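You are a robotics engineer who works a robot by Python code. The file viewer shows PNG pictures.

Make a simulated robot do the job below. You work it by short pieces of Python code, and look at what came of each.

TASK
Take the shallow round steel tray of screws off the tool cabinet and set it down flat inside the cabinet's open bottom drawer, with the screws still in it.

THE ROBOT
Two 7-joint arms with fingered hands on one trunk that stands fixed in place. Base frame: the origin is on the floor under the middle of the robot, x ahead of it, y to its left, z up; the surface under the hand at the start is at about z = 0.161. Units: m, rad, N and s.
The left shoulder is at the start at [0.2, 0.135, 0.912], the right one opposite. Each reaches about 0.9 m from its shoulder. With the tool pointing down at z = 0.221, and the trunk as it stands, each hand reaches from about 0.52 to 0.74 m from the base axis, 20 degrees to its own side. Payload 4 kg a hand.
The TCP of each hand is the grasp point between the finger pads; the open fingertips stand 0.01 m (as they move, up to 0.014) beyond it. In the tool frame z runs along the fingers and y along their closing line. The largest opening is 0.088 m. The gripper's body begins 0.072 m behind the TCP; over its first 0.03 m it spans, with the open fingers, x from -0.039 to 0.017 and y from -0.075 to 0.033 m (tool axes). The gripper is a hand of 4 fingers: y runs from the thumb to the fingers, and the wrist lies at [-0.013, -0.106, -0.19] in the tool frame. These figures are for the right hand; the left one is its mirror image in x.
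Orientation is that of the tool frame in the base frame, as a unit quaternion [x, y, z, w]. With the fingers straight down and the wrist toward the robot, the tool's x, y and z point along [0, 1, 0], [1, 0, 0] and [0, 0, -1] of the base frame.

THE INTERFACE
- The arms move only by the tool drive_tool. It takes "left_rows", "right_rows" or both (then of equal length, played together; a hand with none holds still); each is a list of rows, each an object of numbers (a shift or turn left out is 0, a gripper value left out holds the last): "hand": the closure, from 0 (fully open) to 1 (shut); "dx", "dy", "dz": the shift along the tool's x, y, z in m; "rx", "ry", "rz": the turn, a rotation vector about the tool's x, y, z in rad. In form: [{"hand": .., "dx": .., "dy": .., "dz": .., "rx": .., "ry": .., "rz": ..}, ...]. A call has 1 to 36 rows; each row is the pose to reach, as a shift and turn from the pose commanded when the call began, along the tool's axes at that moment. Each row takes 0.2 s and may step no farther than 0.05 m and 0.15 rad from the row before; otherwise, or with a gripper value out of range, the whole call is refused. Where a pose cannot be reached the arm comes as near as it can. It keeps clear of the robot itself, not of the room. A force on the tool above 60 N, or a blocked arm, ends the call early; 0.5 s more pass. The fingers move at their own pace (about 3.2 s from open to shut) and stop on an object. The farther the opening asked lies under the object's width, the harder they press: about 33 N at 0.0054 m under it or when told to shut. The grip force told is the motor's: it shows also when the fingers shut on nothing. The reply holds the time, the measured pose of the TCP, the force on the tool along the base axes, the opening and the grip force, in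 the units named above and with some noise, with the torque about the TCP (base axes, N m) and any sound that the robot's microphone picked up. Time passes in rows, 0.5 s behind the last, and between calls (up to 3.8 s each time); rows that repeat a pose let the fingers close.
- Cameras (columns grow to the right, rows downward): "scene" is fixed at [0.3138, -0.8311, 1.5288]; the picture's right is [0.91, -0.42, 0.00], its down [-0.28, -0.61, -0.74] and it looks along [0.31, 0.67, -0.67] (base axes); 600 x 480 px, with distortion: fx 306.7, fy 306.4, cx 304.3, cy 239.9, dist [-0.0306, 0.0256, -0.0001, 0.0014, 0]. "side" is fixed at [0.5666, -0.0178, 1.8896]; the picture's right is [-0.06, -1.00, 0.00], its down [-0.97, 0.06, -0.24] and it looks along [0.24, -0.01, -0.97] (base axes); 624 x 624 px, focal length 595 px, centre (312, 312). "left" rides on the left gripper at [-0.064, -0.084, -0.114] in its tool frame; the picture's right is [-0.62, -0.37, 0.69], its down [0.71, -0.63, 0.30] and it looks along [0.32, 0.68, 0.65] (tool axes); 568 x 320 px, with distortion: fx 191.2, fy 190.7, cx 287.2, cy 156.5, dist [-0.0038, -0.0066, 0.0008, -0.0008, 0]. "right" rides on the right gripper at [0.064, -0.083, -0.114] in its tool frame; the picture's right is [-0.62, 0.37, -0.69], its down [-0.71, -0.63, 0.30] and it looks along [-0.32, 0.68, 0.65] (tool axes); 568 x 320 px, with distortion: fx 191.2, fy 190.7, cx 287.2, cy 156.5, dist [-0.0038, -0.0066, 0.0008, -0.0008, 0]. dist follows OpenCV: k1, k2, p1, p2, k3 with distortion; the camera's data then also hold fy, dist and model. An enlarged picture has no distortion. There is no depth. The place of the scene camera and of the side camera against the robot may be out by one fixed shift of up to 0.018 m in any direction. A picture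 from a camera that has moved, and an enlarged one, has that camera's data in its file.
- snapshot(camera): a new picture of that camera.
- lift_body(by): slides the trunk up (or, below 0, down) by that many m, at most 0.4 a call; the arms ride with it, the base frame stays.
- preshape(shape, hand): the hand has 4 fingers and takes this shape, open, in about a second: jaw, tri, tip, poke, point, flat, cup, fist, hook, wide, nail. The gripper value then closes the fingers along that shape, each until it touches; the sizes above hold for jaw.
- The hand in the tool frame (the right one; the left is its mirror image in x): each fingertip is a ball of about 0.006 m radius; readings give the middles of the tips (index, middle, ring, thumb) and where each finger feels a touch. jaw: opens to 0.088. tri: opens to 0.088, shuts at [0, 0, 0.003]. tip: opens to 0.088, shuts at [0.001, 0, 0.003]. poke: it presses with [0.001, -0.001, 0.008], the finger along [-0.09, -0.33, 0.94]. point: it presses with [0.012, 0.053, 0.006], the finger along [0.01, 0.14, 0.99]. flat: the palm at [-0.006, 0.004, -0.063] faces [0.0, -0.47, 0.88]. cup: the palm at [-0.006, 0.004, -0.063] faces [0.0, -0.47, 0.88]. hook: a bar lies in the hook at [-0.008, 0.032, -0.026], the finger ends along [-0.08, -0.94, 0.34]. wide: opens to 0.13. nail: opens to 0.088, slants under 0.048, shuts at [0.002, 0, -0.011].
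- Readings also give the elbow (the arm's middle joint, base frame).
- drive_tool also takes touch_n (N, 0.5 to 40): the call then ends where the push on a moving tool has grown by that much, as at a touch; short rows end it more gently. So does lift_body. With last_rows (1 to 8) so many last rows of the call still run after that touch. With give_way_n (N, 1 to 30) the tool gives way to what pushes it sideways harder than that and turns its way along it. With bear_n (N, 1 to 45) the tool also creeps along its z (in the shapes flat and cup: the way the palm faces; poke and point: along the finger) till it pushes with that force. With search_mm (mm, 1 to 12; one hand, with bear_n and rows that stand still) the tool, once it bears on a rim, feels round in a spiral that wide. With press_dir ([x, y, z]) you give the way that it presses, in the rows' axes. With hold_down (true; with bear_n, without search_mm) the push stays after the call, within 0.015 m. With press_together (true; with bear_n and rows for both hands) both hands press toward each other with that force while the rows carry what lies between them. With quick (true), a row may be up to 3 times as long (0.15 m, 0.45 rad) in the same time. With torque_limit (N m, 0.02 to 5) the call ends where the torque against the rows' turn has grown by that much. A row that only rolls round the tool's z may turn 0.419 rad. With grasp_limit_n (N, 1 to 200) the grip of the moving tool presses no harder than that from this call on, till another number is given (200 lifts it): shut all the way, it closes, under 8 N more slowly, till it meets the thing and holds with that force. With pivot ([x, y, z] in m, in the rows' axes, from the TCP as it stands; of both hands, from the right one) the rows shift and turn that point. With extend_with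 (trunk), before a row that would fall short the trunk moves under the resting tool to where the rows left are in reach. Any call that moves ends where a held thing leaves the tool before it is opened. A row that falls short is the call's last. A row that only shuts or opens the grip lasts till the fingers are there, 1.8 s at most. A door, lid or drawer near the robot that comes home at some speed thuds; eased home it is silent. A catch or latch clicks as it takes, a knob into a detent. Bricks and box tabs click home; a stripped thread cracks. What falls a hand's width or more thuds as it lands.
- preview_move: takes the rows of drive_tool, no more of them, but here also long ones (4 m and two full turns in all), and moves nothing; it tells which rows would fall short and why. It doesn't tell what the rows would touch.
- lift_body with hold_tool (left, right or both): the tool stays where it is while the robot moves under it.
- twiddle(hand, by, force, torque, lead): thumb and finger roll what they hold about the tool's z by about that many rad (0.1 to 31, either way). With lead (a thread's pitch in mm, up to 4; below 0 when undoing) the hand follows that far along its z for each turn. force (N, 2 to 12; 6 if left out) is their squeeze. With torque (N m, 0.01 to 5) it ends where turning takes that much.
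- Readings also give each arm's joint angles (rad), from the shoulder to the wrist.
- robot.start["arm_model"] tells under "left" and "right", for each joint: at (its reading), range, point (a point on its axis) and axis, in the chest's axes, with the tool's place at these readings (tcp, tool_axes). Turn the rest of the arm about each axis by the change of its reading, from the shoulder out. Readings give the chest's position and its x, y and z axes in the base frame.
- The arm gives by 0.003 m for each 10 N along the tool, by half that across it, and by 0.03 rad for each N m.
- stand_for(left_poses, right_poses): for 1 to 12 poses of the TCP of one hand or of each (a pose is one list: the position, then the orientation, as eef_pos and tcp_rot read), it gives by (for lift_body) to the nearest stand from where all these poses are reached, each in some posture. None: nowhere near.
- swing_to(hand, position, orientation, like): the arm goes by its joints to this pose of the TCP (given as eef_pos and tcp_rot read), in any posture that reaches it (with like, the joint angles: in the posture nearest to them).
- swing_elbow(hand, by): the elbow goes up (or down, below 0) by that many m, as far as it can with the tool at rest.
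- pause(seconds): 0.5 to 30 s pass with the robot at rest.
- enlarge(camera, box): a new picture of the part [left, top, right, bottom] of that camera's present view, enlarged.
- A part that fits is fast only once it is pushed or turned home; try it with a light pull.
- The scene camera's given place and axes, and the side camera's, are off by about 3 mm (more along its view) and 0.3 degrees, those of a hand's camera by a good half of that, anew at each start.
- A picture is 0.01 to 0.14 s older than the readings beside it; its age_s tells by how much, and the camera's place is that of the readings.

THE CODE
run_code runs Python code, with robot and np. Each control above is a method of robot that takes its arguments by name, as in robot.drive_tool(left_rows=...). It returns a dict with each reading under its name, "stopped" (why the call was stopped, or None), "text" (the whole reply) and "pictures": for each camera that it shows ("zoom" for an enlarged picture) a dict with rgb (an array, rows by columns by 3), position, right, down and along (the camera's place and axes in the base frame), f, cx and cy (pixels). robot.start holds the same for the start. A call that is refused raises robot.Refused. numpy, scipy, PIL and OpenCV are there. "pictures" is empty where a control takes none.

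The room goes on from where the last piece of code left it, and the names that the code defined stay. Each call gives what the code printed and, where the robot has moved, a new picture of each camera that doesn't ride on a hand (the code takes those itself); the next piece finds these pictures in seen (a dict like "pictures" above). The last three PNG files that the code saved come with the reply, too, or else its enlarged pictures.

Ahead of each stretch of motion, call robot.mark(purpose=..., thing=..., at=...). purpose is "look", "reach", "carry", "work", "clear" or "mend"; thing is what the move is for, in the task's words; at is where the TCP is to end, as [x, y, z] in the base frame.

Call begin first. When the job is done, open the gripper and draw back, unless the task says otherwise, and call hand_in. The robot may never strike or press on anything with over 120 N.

Request:
begin()

```text
The code runs in /workdir/runs/start0.
time_s: 0.0
left_eef_pos: [0.5974, 0.225, 1.2097]
left_tcp_rot: [0.708, 0.707, -0.001, -0.001]
left_wrist_force: [0.4, -0.2, -0.6]
left_moment: [0.01, 0.0, 0.01]
left_finger_gap: 0.0877
left_grasp_force: 0.0
left_shape: jaw
left_fingertips: [[-0.0054, 0.0498, 0.0017], [0.0091, 0.0505, 0.0035], [0.023, 0.0495, -0.0004], [0.0, -0.0496, 0.0015]]
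left_joint angles: [0.175, -0.072, -0.154, 1.358, 0.197, 1.243, -0.335]
left_elbow: [0.212, 0.1447, 1.2743]
right_eef_pos: [0.482, -0.2475, 1.1968]
right_tcp_rot: [0.707, 0.707, 0.0, 0.001]
right_wrist_force: [0.1, 0.4, 0.2]
right_moment: [0.07, -0.01, -0.02]
right_finger_gap: 0.0878
right_grasp_force: 0.1
right_shape: jaw
right_fingertips: [[0.0046, 0.0487, 0.0021], [-0.009, 0.0501, 0.0027], [-0.0227, 0.0504, -0.0004], [0.0003, -0.0503, 0.0008]]
right_joint angles: [-0.22, -0.407, -0.463, 1.623, -0.017, 1.258, -0.269]
right_elbow: [0.0957, -0.1761, 1.2551]
trunk travel left (down, up): [-0.367, 0.403]
chest position: [0.2002, -0.0004, 0.9111]
chest axes: [[1.0, -0.0004, -0.001], [0.0004, 1.0, 0.0], [0.001, 0.0, 1.0]]
at 0 s; pictures: scene, side
```

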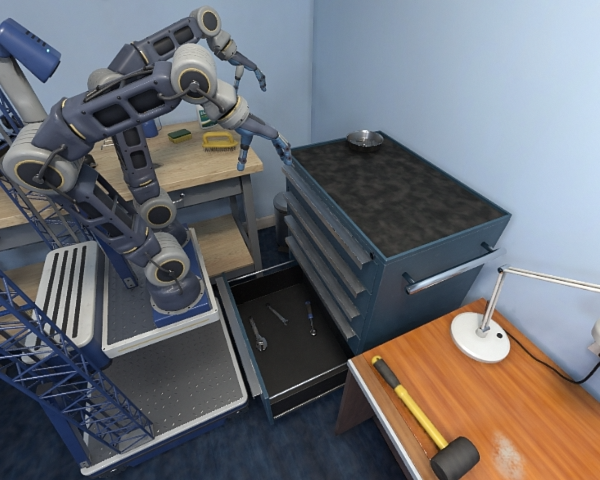

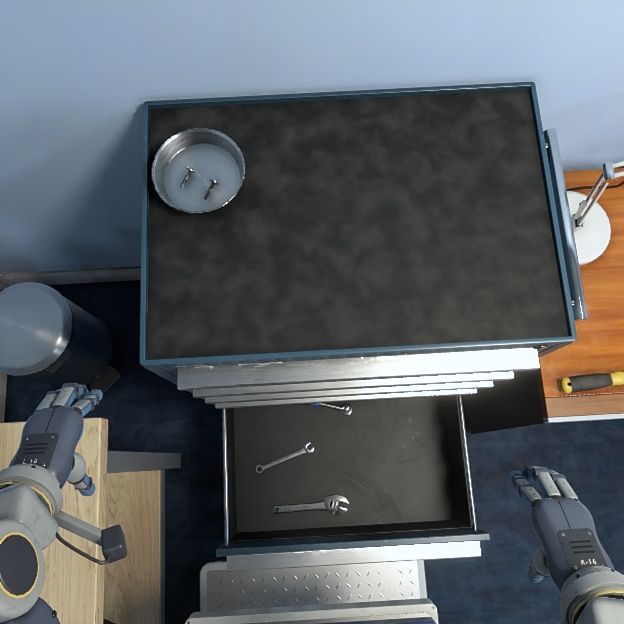

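```python
from PIL import Image
print(robot.start.keys())
print(robot.start['arm_model'])
for c,p in robot.start['pictures'].items():
    print(c,{k:v for k,v in p.items() if k!='rgb'})
z1=robot.enlarge(camera='side',box=[140,110,260,230])
z2=robot.enlarge(camera='scene',box=[325,110,405,174])
z3=robot.enlarge(camera='scene',box=[190,240,400,440])
for z in (z1,z2,z3):
    p=z['pictures']['zoom'];print({k:v for k,v in p.items() if k!='rgb'},p['rgb'].shape)
```

```text
dict_keys(['stopped', 'text', 'time_s', 'left_eef_pos', 'left_tcp_rot', 'left_wrist_force', 'left_moment', 'left_finger_gap', 'left_grasp_force', 'left_shape', 'left_fingertips', 'left_joint angles', 'left_elbow', 'right_eef_pos', 'right_tcp_rot', 'right_wrist_force', 'right_moment', 'right_finger_gap', 'right_grasp_force', 'right_shape', 'right_fingertips', 'right_joint angles', 'right_elbow', 'trunk travel left (down, up)', 'chest position', 'chest axes', 'pictures', 'arm_model'])
{'left': {'at': [0.17366, -0.07173, -0.15394, 1.35717, 0.19652, 1.24267, -0.33563], 'range': [[-2.16421, 2.16421], [-1.46608, 2.05949], [-2.56563, 2.56563], [0.03491, 2.56563], [-2.86234, 2.86234], [-2.00713, 2.00713], [-3.00197, 3.00197]], 'point': [[-0.0007, 0.135, -0.1495], [-0.0009, 0.135, 0.0005], [-0.0086, 0.1337, 0.1083], [0.0083, 0.1425, 0.3626], [0.0911, 0.1714, 0.4269], [0.2884, 0.239, 0.488], [0.3305, 0.239, 0.4322]], 'axis': [[-0.001, 0.0, 1.0], [-0.1728, 0.985, -0.0002], [0.0715, 0.0123, -0.9974], [-0.3214, 0.9469, -0.0113], [-0.9076, -0.3114, -0.2815], [-0.2624, 0.9443, -0.1985], [-0.6026, 0.0003, 0.798]], 'slides': [False, False, False, False, False, False, False], 'tcp': [0.3945, 0.2264, 0.2983], 'tool_axes': [[0.0004, 1.0, -0.0001], [1.0, -0.0004, 0.001], [0.001, -0.0001, -1.0]]}, 'right': {'at': [-0.21956, -0.40719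, -0.46234, 1.62298, -0.0178, 1.25768, -0.26808], 'range': [[-2.16421, 2.16421], [-1.46608, 2.05949], [-2.56563, 2.56563], [0.03491, 2.56563], [-2.86234, 2.86234], [-2.00713, 2.00713], [-3.00197, 3.00197]], 'point': [[-0.0007, -0.135, -0.1495], [-0.0009, -0.135, 0.0005], [-0.0428, -0.1443, 0.0997], [-0.1073, -0.1755, 0.3444], [-0.026, -0.2049, 0.4104], [0.1735, -0.2596, 0.4771], [0.2157, -0.2596, 0.4213]], 'axis': [[0.001, 0.0, -1.0], [-0.2177, 0.976, -0.0002], [-0.3875, -0.0862, 0.9178], [0.2047, 0.9627, 0.1769], [0.9179, -0.2516, 0.307], [0.2108, 0.9643, 0.1602], [0.6027, 0.0008, -0.7979]], 'slides': [False, False, False, False, False, False, False], 'tcp': [0.2796, -0.2468, 0.2875], 'tool_axes': [[-0.0006, 1.0, 0.0005], [1.0, 0.0006, 0.0011], [0.0011, 0.0005, -1.0]]}}
scene {'position': array([ 0.3138, -0.8311,  1.5288]), 'right': array([ 0.9082, -0.4184,  0.    ]), 'down': array([-0.2802, -0.6083, -0.7426]), 'along': array([ 0.3107,  0.6744, -0.6698]), 'f': 306.7, 'cx': 304.3, 'cy': 239.9, 'fy': 306.4, 'dist': array([-0.0306,  0.0256, -0.0001,  0.0014,  0.    ]), 'model': 'radial', 'age_s': 0.089}
right {'position': array([ 0.3994, -0.1847,  1.3117]), 'right': array([ 0.3679, -0.6198,  0.6932]), 'down': array([-0.6292, -0.7148, -0.3052]), 'along': array([ 0.6847, -0.3238, -0.6529]), 'f': 191.2, 'cx': 287.2, 'cy': 156.5, 'fy': 190.7, 'dist': array([-0.0038, -0.0066,  0.0008, -0.0008,  0.    ]), 'model': 'radial', 'age_s': 0.044}
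left {'position': array([0.5135, 0.1613, 1.3241]), 'right': array([-0.3693, -0.62  , -0.6923]), 'down': array([-0.63  ,  0.7147, -0.3038]), 'along': array([ 0.6832,  0.324 , -0.6545]), 'f': 191.2, 'cx': 287.2, 'cy': 156.5, 'fy': 190.7, 'dist': array([-0.0038, -0.0066,  0.0008, -0.0008,  0.    ]), 'model': 'radial', 'age_s': 0.031}
side {'position': array([ 0.5666, -0.0178,  1.8896]), 'right': array([-0.0587, -0.9983,  0.    ]), 'down': array([-0.9689,  0.057 , -0.2409]), 'along': array([ 0.2405, -0.0141, -0.9706]), 'f': 595.2, 'cx': 312.0, 'cy': 312.0, 'age_s': 0.072}
{'position': array([ 0.5666, -0.0178,  1.8896]), 'right': array([-0.0587, -0.9983,  0.    ]), 'down': array([-0.9689,  0.057 , -0.2409]), 'along': array([ 0.2405, -0.0141, -0.9706]), 'f': 3094.9, 'cx': 894.4, 'cy': 1050.4, 'age_s': 0.072} (624, 624, 3)
{'position': array([ 0.3138, -0.8311,  1.5288]), 'right': array([ 0.9082, -0.4184,  0.    ]), 'down': array([-0.2802, -0.6083, -0.7426]), 'along': array([ 0.3107,  0.6744, -0.6698]), 'f': 2268.7, 'cx': -150.8, 'cy': 967.1, 'age_s': 0.089} (479, 600, 3)
{'position': array([ 0.3138, -0.8311,  1.5288]), 'right': array([ 0.9082, -0.4184,  0.    ]), 'down': array([-0.2802, -0.6083, -0.7426]), 'along': array([ 0.3107,  0.6744, -0.6698]), 'f': 725.7, 'cx': 323.0, 'cy': -0.3, 'age_s': 0.089} (479, 600, 3)
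at 0 s; pictures: 002_zoom.png, 003_zoom.png, 004_zoom.png
```

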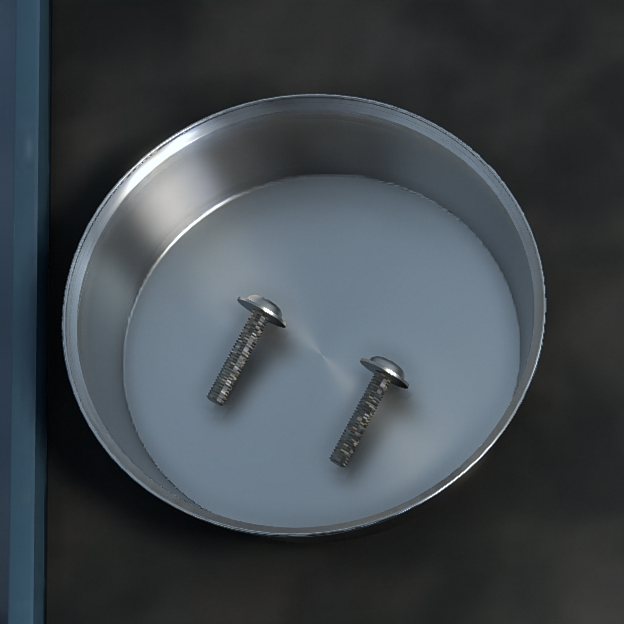

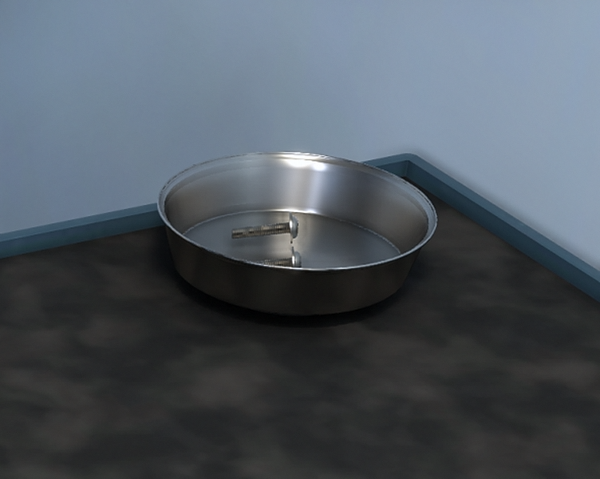

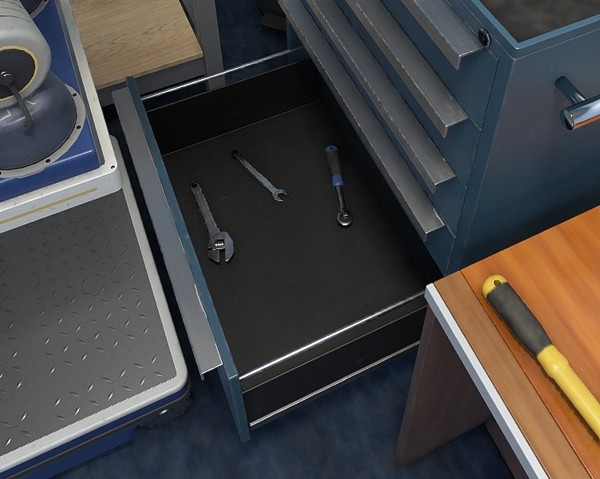

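```python
import cv2
from scipy.spatial.transform import Rotation as R
from scipy.optimize import least_squares
def ray(p,u,v):
    fx=p['f'];fy=p.get('fy',fx)
    if p.get('dist') is not None:
        K=np.array([[fx,0,p['cx']],[0,fy,p['cy']],[0,0,1]])
        x,y=cv2.undistortPoints(np.array([[[u,v]]],float),K,np.array(p['dist'],float))[0,0]
    else: x=(u-p['cx'])/fx;y=(v-p['cy'])/fy
    d=np.array(p['along'])+x*np.array(p['right'])+y*np.array(p['down'])
    return np.array(p['position']),d/np.linalg.norm(d)
def onz(p,u,v,z):
    o,d=ray(p,u,v);return o+d*(z-o[2])/d[2]
def proj(p,P):
    P=np.atleast_2d(P)-np.array(p['position'])
    z=P@p['along'];x=P@p['right']/z;y=P@p['down']/z
    if p.get('dist') is not None:
        k1,k2,p1,p2,k3=p['dist'];r2=x*x+y*y
        s=1+k1*r2+k2*r2*r2+k3*r2**3
        x,y=x*s+2*p1*x*y+p2*(r2+2*x*x),y*s+p1*(r2+2*y*y)+2*p2*x*y
    return np.c_[p['cx']+p['f']*x,p['cy']+p.get('fy',p['f'])*y]
def tri(*obs):
    A=np.zeros((3,3));b=np.zeros(3);rs=[]
    for p,u,v in obs:
        o,d=ray(p,u,v);M=np.eye(3)-np.outer(d,d);A+=M;b+=M@o;rs.append((o,M))
    X=np.linalg.solve(A,b)
    return X.round(4),[round(float(np.linalg.norm(M@(X-o))),4) for o,M in rs]
Z1,Z2,Z3=[z['pictures']['zoom'] for z in (z1,z2,z3)]
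S=robot.start['pictures']
Z4=robot.enlarge(camera='side',box=[190,330,510,624])['pictures']['zoom']
Image.fromarray(Z4['rgb']).save('a.png')
Image.fromarray(np.vstack([S['left']['rgb'],S['right']['rgb']])).resize((1136,1280),Image.BICUBIC).save('b.png')
Z5=robot.enlarge(camera='scene',box=[270,110,530,318])['pictures']['zoom']
Image.fromarray(Z5['rgb']).save('c.png')
```

```text
at 0 s; pictures: a.png, b.png, c.png
```

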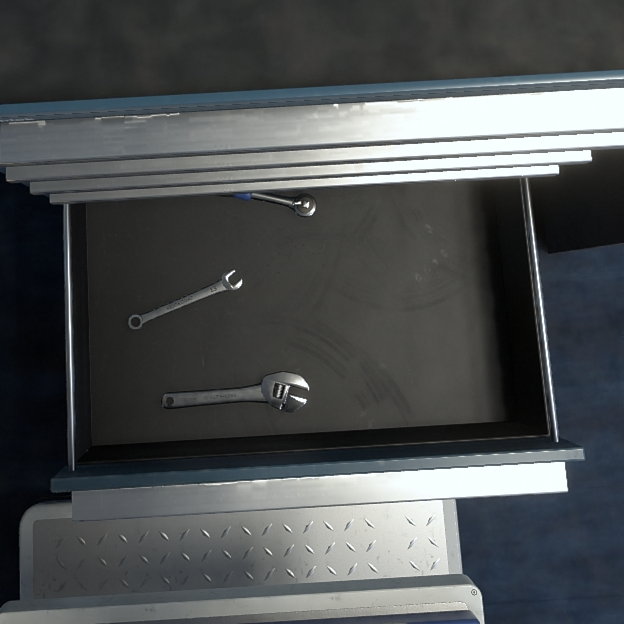

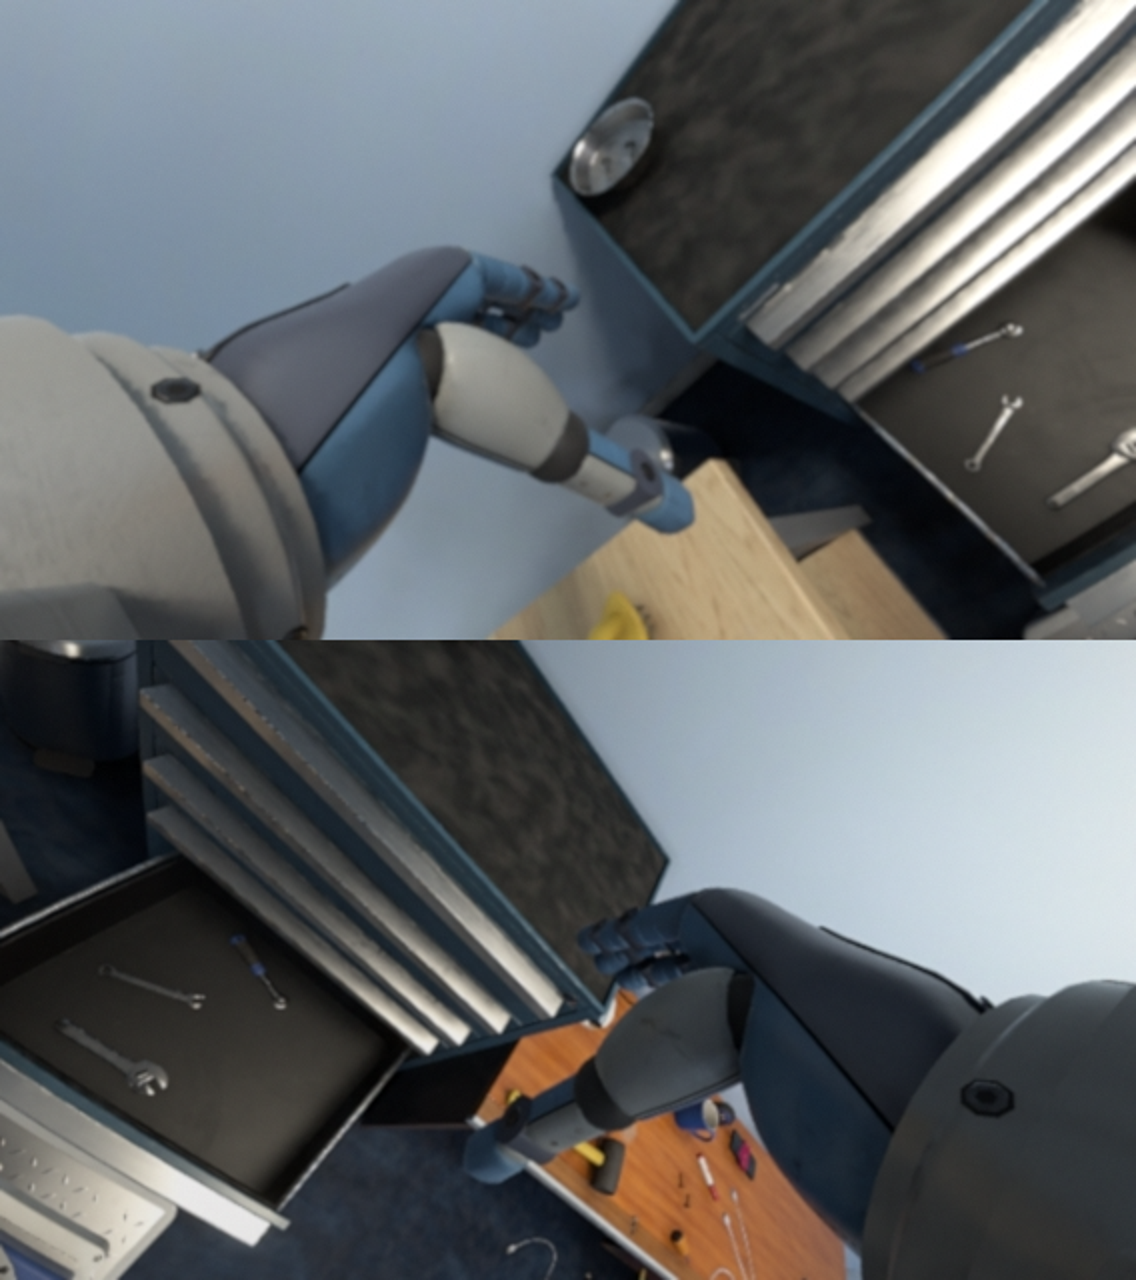

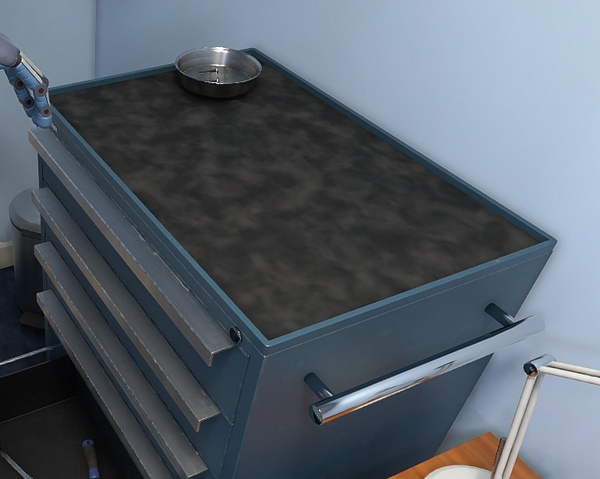

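```python
sd,sc,L,Rr=S['side'],S['scene'],S['left'],S['right']
print('cab far-left',tri((sd,143,102),(Z5,253,48)), tri((sd,143,102),(Z5,253,48),(L,276,88)))
print('cab far-right',tri((sd,535,83),(Z5,557,240)),tri((sd,535,83),(Z5,557,240),(Rr,335,110)))
print('cab near-right',tri((sd,577,341),(Z5,267,346)),tri((sd,577,341),(Z5,267,346),(Rr,301,189)))
print('cab near-left',tri((sd,140,365),(L,348,171)))
print('ratchet head',tri((Z4,305,206),(Z3,344,218)),tri((L,507,165),(Rr,140,181.5)))
print('wrench ring',tri((Z4,135,322),(Z3,236,154)),tri((L,486,232),(Rr,52,165)))
print('wrench open',tri((Z4,232,281),(Z3,279,195)))
print('adj hole',tri((Z4,169,401),(Z3,195,186)))
print('adj head',tri((Z4,285,392),(Z3,220,247)))
print('drawer front right top',tri((Z4,583,452),(Z3,237,377)))
print('drawer front left top',tri((Z4,52,482),(Z3,129,78)))
print('rail right front',tri((Z4,556,440),(Z3,241,378)))
print('rail left front',tri((Z4,72,469),(Z3,141,98)))
print('handle right',tri((Z4,567,491),(Z3,201,373)))
# rim fit
pts1=[(63,320),(80,243),(130,170),(200,121),(310,95),(400,108),(480,158),(530,230),(546,305),(535,372),(490,450),(420,505),(300,536),(200,518),(120,462),(80,400)]
pts2=[(158,205),(175,178),(220,158),(280,152),(340,158),(400,178),(437,220),(420,249),(380,264),(320,271),(260,266),(200,248),(170,228)]
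def res(x):
    r=[]
    for p,pts in((Z1,pts1),(Z2,pts2)):
        for u,v in pts:
            P=onz(p,u,v,x[2]);r.append(np.hypot(P[0]-x[0],P[1]-x[1])-x[3])
    return r
f=least_squares(res,[1.0,0.15,0.9,0.08]);print(f.x,np.round(f.fun,4))
print('screw head',tri((Z1,262,310),(Z2,294,226)),'tip',tri((Z1,215,402),(Z2,232,234)))
b1=[(124,360),(135,305),(165,250),(230,200),(340,174),(420,195),(480,245),(519,330),(150,463),(200,506)]
b2=[(185,234),(215,218),(260,211),(310,213),(360,225),(400,252)]
def res2(x):
    r=[]
    for p,pts in((Z1,b1),(Z2,b2)):
        for u,v in pts:
            P=onz(p,u,v,x[2]);r.append(np.hypot(P[0]-x[0],P[1]-x[1])-x[3])
    return r
f2=least_squares(res2,[1.0,0.15,0.9,0.08]);print(f2.x,np.round(f2.fun,4))
```

```text
cab far-left (array([1.1781, 0.2386, 0.9815]), [0.0026, 0.0026]) (array([1.1782, 0.2382, 0.9746]), [0.0061, 0.0059, 0.0101])
cab far-right (array([ 1.1716, -0.4372,  0.9855]), [0.0037, 0.0037]) (array([ 1.1737, -0.4374,  0.9802]), [0.0058, 0.0037, 0.0049])
cab near-right (array([ 0.7193, -0.4369,  0.9845]), [0.0015, 0.0015]) (array([ 0.7174, -0.4376,  0.9785]), [0.0048, 0.0048, 0.0079])
cab near-left (array([0.7262, 0.2398, 0.9581]), [0.0047, 0.0047])
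ratchet head (array([ 0.6931, -0.1207,  0.2028]), [0.0043, 0.0043]) (array([ 0.6884, -0.1273,  0.1816]), [0.0039, 0.0039])
wrench ring (array([0.5469, 0.1301, 0.1909]), [0.0033, 0.0033]) (array([0.5435, 0.1269, 0.1779]), [0.0002, 0.0002])
wrench open (array([ 0.5943, -0.0099,  0.1947]), [0.0042, 0.0042])
adj hole (array([0.4384, 0.0864, 0.1941]), [0.0028, 0.0028])
adj head (array([ 0.441 , -0.0751,  0.2019]), [0.0032, 0.0032])
drawer front right top (array([ 0.3734, -0.4122,  0.4434]), [0.0007, 0.0007])
drawer front left top (array([0.3728, 0.2122, 0.4413]), [0.0046, 0.0046])
rail right front (array([ 0.3816, -0.3955,  0.3901]), [0.001, 0.001])
rail left front (array([0.3823, 0.1947, 0.394 ]), [0.0023, 0.0023])
handle right (array([ 0.3305, -0.3871,  0.4455]), [0.0025, 0.0025])
[1.02830898 0.13859492 1.01402242 0.07494777] [-0.0007 -0.0001  0.0006  0.0011  0.0014  0.0018  0.001   0.0005  0.0003
 -0.0001 -0.0005 -0.001  -0.0016 -0.0019 -0.0023 -0.002   0.0018  0.0005
  0.0016  0.0012 -0.0001 -0.0021 -0.0032 -0.0012 -0.001   0.0005  0.0015
  0.0021  0.0019]
screw head (array([1.0389, 0.1551, 0.9964]), [0.0015, 0.0015]) tip (array([1.0106, 0.1715, 0.9906]), [0.0019, 0.0019])
[1.0279711  0.13828207 0.98553677 0.06353887] [-0.0009 -0.0004  0.0008  0.0008  0.0019  0.0014  0.0001  0.0002 -0.0002
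 -0.0017  0.0013  0.0015  0.0003 -0.0006 -0.0014 -0.0031]
at 0 s; pictures: none, as the robot has not moved
```

```python
Z6=robot.enlarge(camera='left',box=[255,35,365,110])['pictures']['zoom']
Z7=robot.enlarge(camera='left',box=[410,145,568,270])['pictures']['zoom']
Z8=robot.enlarge(camera='right',box=[10,135,180,310])['pictures']['zoom']
for n,z in zip('abc',(Z6,Z7,Z8)):
    print(z['rgb'].shape)
    im=Image.fromarray(z['rgb']);im.resize((im.width*2,im.height*2),Image.BICUBIC).save(n+'.png')
```

```text
(319, 568, 3)
(319, 568, 3)
(319, 568, 3)
at 0 s; pictures: a.png, b.png, c.png
```

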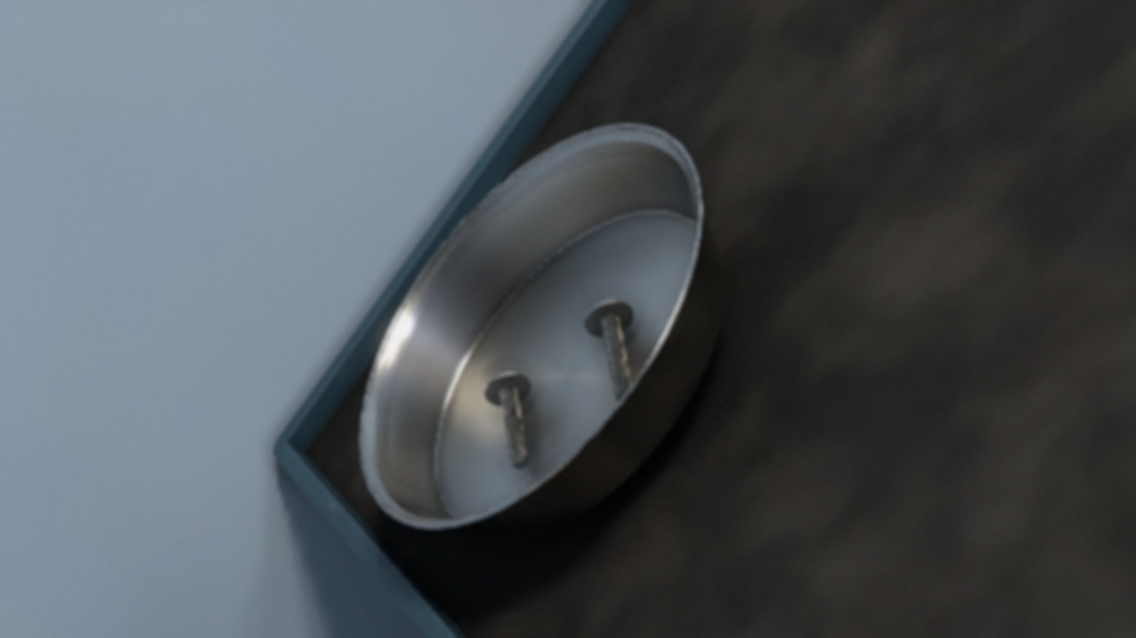

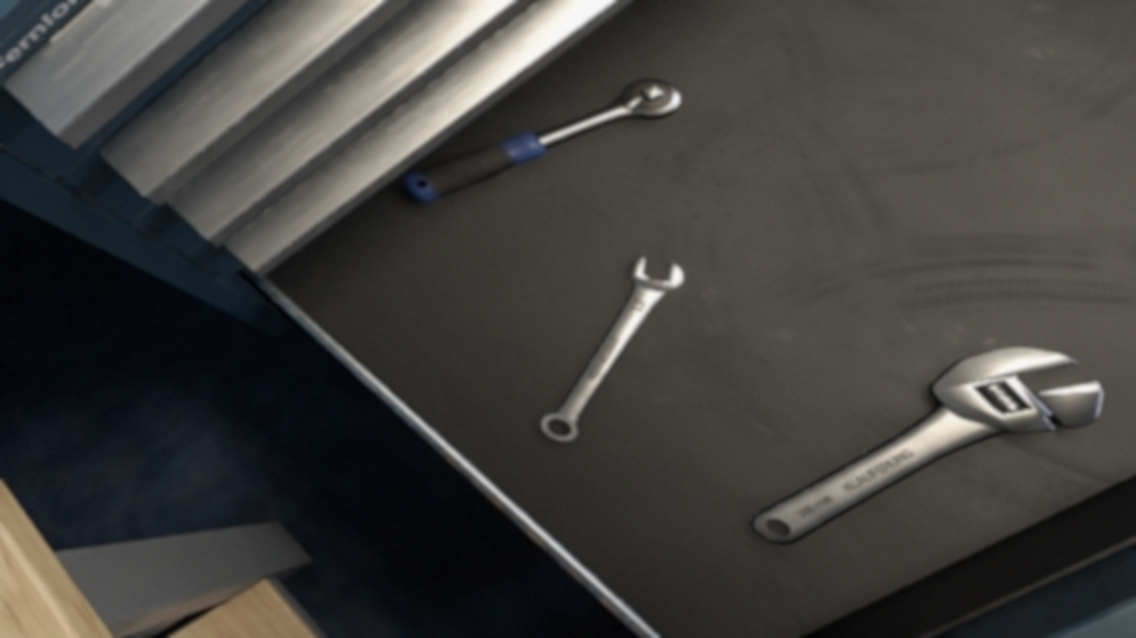

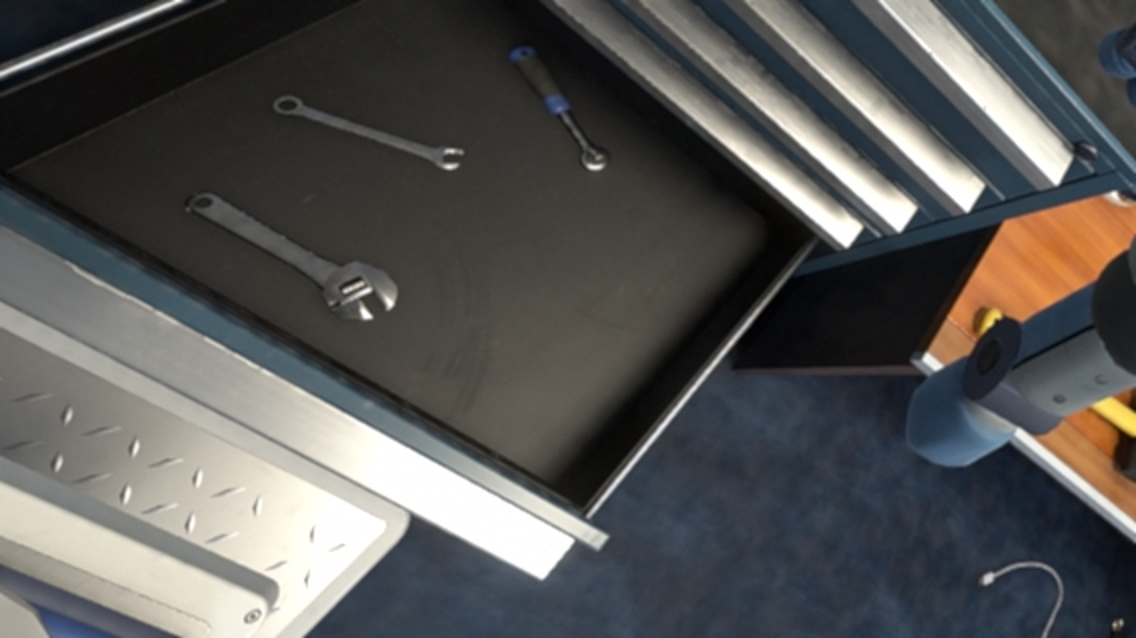

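```python
camof={id(Z1):'side',id(Z4):'side',id(sd):'side',id(Z2):'scene',id(Z3):'scene',id(Z5):'scene',id(sc):'scene',id(Z6):'left',id(Z7):'left',id(L):'left',id(Z8):'right',id(Rr):'right'}
def h(p,u,v): return (p,u/2,v/2)
feat={
'farleft':[(sd,143,102),(Z2,411,153),h(Z6,276,443)],
'farright':[(sd,535,83),(Z5,557,240),(Rr,335,110)],
'nearright':[(sd,577,340),(Z5,267,346)],
'ratchet':[(Z4,305,206),(Z3,344,217),h(Z7,655,97),h(Z8,594,158)],
'ring':[(Z4,135,322),(Z3,236,154),h(Z7,559,427),h(Z8,287,105)],
'open':[(Z4,232,281),(Z3,279,195),h(Z7,658,275),h(Z8,447,158)],
'hole':[(Z4,169,401),(Z3,195,186),h(Z7,775,527),h(Z8,202,203)],
'fr':[(Z4,584,458),(Z3,228,380),h(Z8,601,549)],
'hr':[(Z4,567,491),(Z3,201,373),h(Z8,541,580)],
'railr':[(Z4,556,440),(Z3,241,378),h(Z8,587,516)],
'shead':[(Z1,261,313),(Z2,292,226),h(Z6,507,388)],
'stip':[(Z1,215,401),(Z2,232,234),h(Z6,521,463)],
}
pts3=[(360,430),(372,370),(400,310),(450,232),(500,183),(560,142),(630,122),(680,143),(704,205),(692,280),(655,360),(600,435),(520,498),(440,530),(385,510),(365,475)]
pts3=[(u/2,v/2) for u,v in pts3]
b3=[(u/2,v/2) for u,v in [(447,515),(436,470),(445,410),(470,352),(520,285),(580,235),(650,210),(695,220)]]
cams=['side','scene','left','right']
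def adj(p,x,c=None):
    c=c or camof[id(p)];i=cams.index(c)
    q=dict(p);t=x[3+6*i:6+6*i];r=R.from_rotvec(x[6+6*i:9+6*i])
    q['position']=np.array(p['position'])+t+(x[:3] if i<2 else 0)
    for k in('right','down','along'):q[k]=r.apply(p[k])
    return q
names=list(feat)
X0=np.concatenate([np.zeros(27)]+[tri(*feat[n])[0] for n in names]+[[1.028,.138,1.0,.075,.97,.063]])
def BA(x):
    r=list(x[:3]/0.012)
    for i in range(4):
        s=1 if i<2 else .6
        r+=list(x[3+6*i:6+6*i]/(0.003*s))+list(x[6+6*i:9+6*i]/(0.004*s))
    for j,n in enumerate(names):
        P=x[27+3*j:30+3*j]
        for p,u,v in feat[n]:
            sg=max(1.0,p['f']*0.0007)
            r+=list((proj(adj(p,x),P)[0]-[u,v])/sg)
    t=x[-6:]
    for zz,rr,ls in((t[2],t[3],((Z1,pts1),(Z2,pts2),(Z6,pts3))),(t[4],t[5],((Z1,b1),(Z2,b2),(Z6,b3)))):
        for p,pts in ls:
            q=adj(p,x)
            for u,v in pts:
                P=onz(q,u,v,zz);r.append((np.hypot(P[0]-t[0],P[1]-t[1])-rr)/0.001)
    return np.array(r)
fb=least_squares(BA,X0,loss='soft_l1',f_scale=2);XB=fb.x
print(XB[:3].round(4));print(XB[3:27].reshape(4,6).round(4))
for j,n in enumerate(names):print(n,XB[27+3*j:30+3*j].round(4))
print(XB[-6:].round(4));print(np.round(fb.fun,1))
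```

```text
[-0.004  -0.0035 -0.0067]
[[-0.0005  0.0006 -0.0018  0.001   0.0019  0.0012]
 [ 0.0002 -0.0008  0.0013 -0.0048 -0.0007  0.0009]
 [ 0.0016 -0.0005  0.0002  0.0003  0.0013  0.0008]
 [-0.0015  0.0005 -0.0001  0.0014  0.0022 -0.0008]]
farleft [1.1728 0.2331 0.9718]
farright [ 1.1691 -0.4404  0.975 ]
nearright [ 0.7167 -0.4406  0.9739]
ratchet [ 0.6896 -0.1234  0.186 ]
ring [0.5421 0.1283 0.1714]
open [ 0.5907 -0.0121  0.1729]
hole [0.4328 0.0853 0.1719]
fr [ 0.3593 -0.417   0.4267]
hr [ 0.3246 -0.3917  0.4282]
railr [ 0.3753 -0.4     0.3723]
shead [1.0349 0.1539 0.9842]
stip [1.0078 0.1699 0.9783]
[1.0247 0.137  1.0027 0.0751 0.9737 0.0634]
[-0.3 -0.3 -0.6 -0.2  0.2 -0.6  0.3  0.5  0.3  0.1 -0.3  0.4 -1.2 -0.2
  0.2  0.9 -0.3  0.1  0.1  0.5  0.3 -0.8  0.3 -0.   0.6  0.9 -0.3  2.
  0.9  0.3  0.1 -1.1  0.4 -0.7  0.6  0.4 -0.2  0.7  0.5 -0.   0.   0.
 -0.  -0.2  0.5  0.3 -0.  -0.1 -0.3  0.1  0.2  0.3 -0.1  0.1 -0.3 -0.3
  0.2 -0.1  0.5 -0.2  0.2  0.7  0.1  0.2 -0.2 -0.4 -0.2 -0.2 -0.4 -0.2
  0.1  0.2  0.1  0.  -0.2  0.3  0.2  1.7 -0.2 -1.3  0.4  0.   0.1 -0.2
  0.   0.1 -0.2  0.1 -0.6 -1.8  0.2  0.5 -0.3  0.2 -0.3 -0.5  0.2 -0.1
 -0.   0.1  0.3  0.4 -0.1 -0.1  0.1 -0.2 -0.2 -0.1 -0.1 -0.2  0.2 -0.4
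 -0.4 -0.1 -0.1  0.1  0.1 -0.2 -0.4 -1.  -1.  -0.3 -1.7 -0.2  0.5  0.5
 -0.2 -0.8  0.3 -0.4  0.1  0.4  0.4  0.1  0.3  0.7 -0.5  1.6  0.6  0.4
  0.2 -0.6 -0.1  0.2  0.5  1.3 -0.1  1.2 -0.  -0.2 -0.4 -0.5  0.2 -0.3
  0.4  0.  -0.8  0.1  1.2  0.  -0.5  0.2 -0.1  0.2  0.6 -0.3  1.  -0.2
 -0.4 -0.  -0.1  0.1 -0.2 -0. ]
at 0 s; pictures: none, as the robot has not moved
```

```python
Z9=robot.enlarge(camera='scene',box=[340,122,392,162])['pictures']['zoom']
g=(255*(Z9['rgb']/255.)**0.5).astype(np.uint8)
Image.fromarray(g).resize((1200,958),Image.BICUBIC).save('a.png')
Z10=robot.enlarge(camera='scene',box=[190,30,320,185])['pictures']['zoom']
im=Image.fromarray(Z10['rgb']);im.resize((im.width*2,im.height*2),Image.BICUBIC).save('b.png')
Z11=robot.enlarge(camera='scene',box=[60,200,300,440])['pictures']['zoom']
im=Image.fromarray(Z11['rgb']);im.resize((im.width*2,im.height*2),Image.BICUBIC).save('c.png')
A=lambda p,c=None:adj(p,XB,c)
print('h low',tri((A(Z4),559,174),(A(Z3),425,234),(A(Z8),845/2,249/2)))
print('h 2',tri((A(Z4),592,161),(A(Z3),433,185),(A(Z8),900/2,233/2)))
print('h top',tri((A(sd),539,367),(A(Z3),458,58),(A(Z8),1057/2,186/2)))
print('platform corner',tri((A(Z4),474,592),(A(Z3),110,168),(A(Z8),253/2,616/2)))
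print('desk corner',tri((A(sd),545,421),(A(Z3),427,287),(A(Z8),915/2,358/2)))
print('bench corner',tri((A(sd),107,419),(A(sc),262,164),(A(L),360,230)))
```

```text
h low (array([ 0.6814, -0.393 ,  0.5517]), [0.0007, 0.0002, 0.0005])
h 2 (array([ 0.6808, -0.3931,  0.6801]), [0.0009, 0.0015, 0.0008])
h top (array([ 0.6828, -0.3932,  0.9292]), [0.0012, 0.0013, 0.0008])
platform corner (array([ 0.2919, -0.2201,  0.7253]), [0.0004, 0.0016, 0.0012])
desk corner (array([ 0.6088, -0.4997,  0.6451]), [0.0003, 0.0016, 0.0019])
bench corner (array([0.6429, 0.3154, 0.8838]), [0.0022, 0.001, 0.0013])
at 0 s; pictures: a.png, b.png, c.png
```

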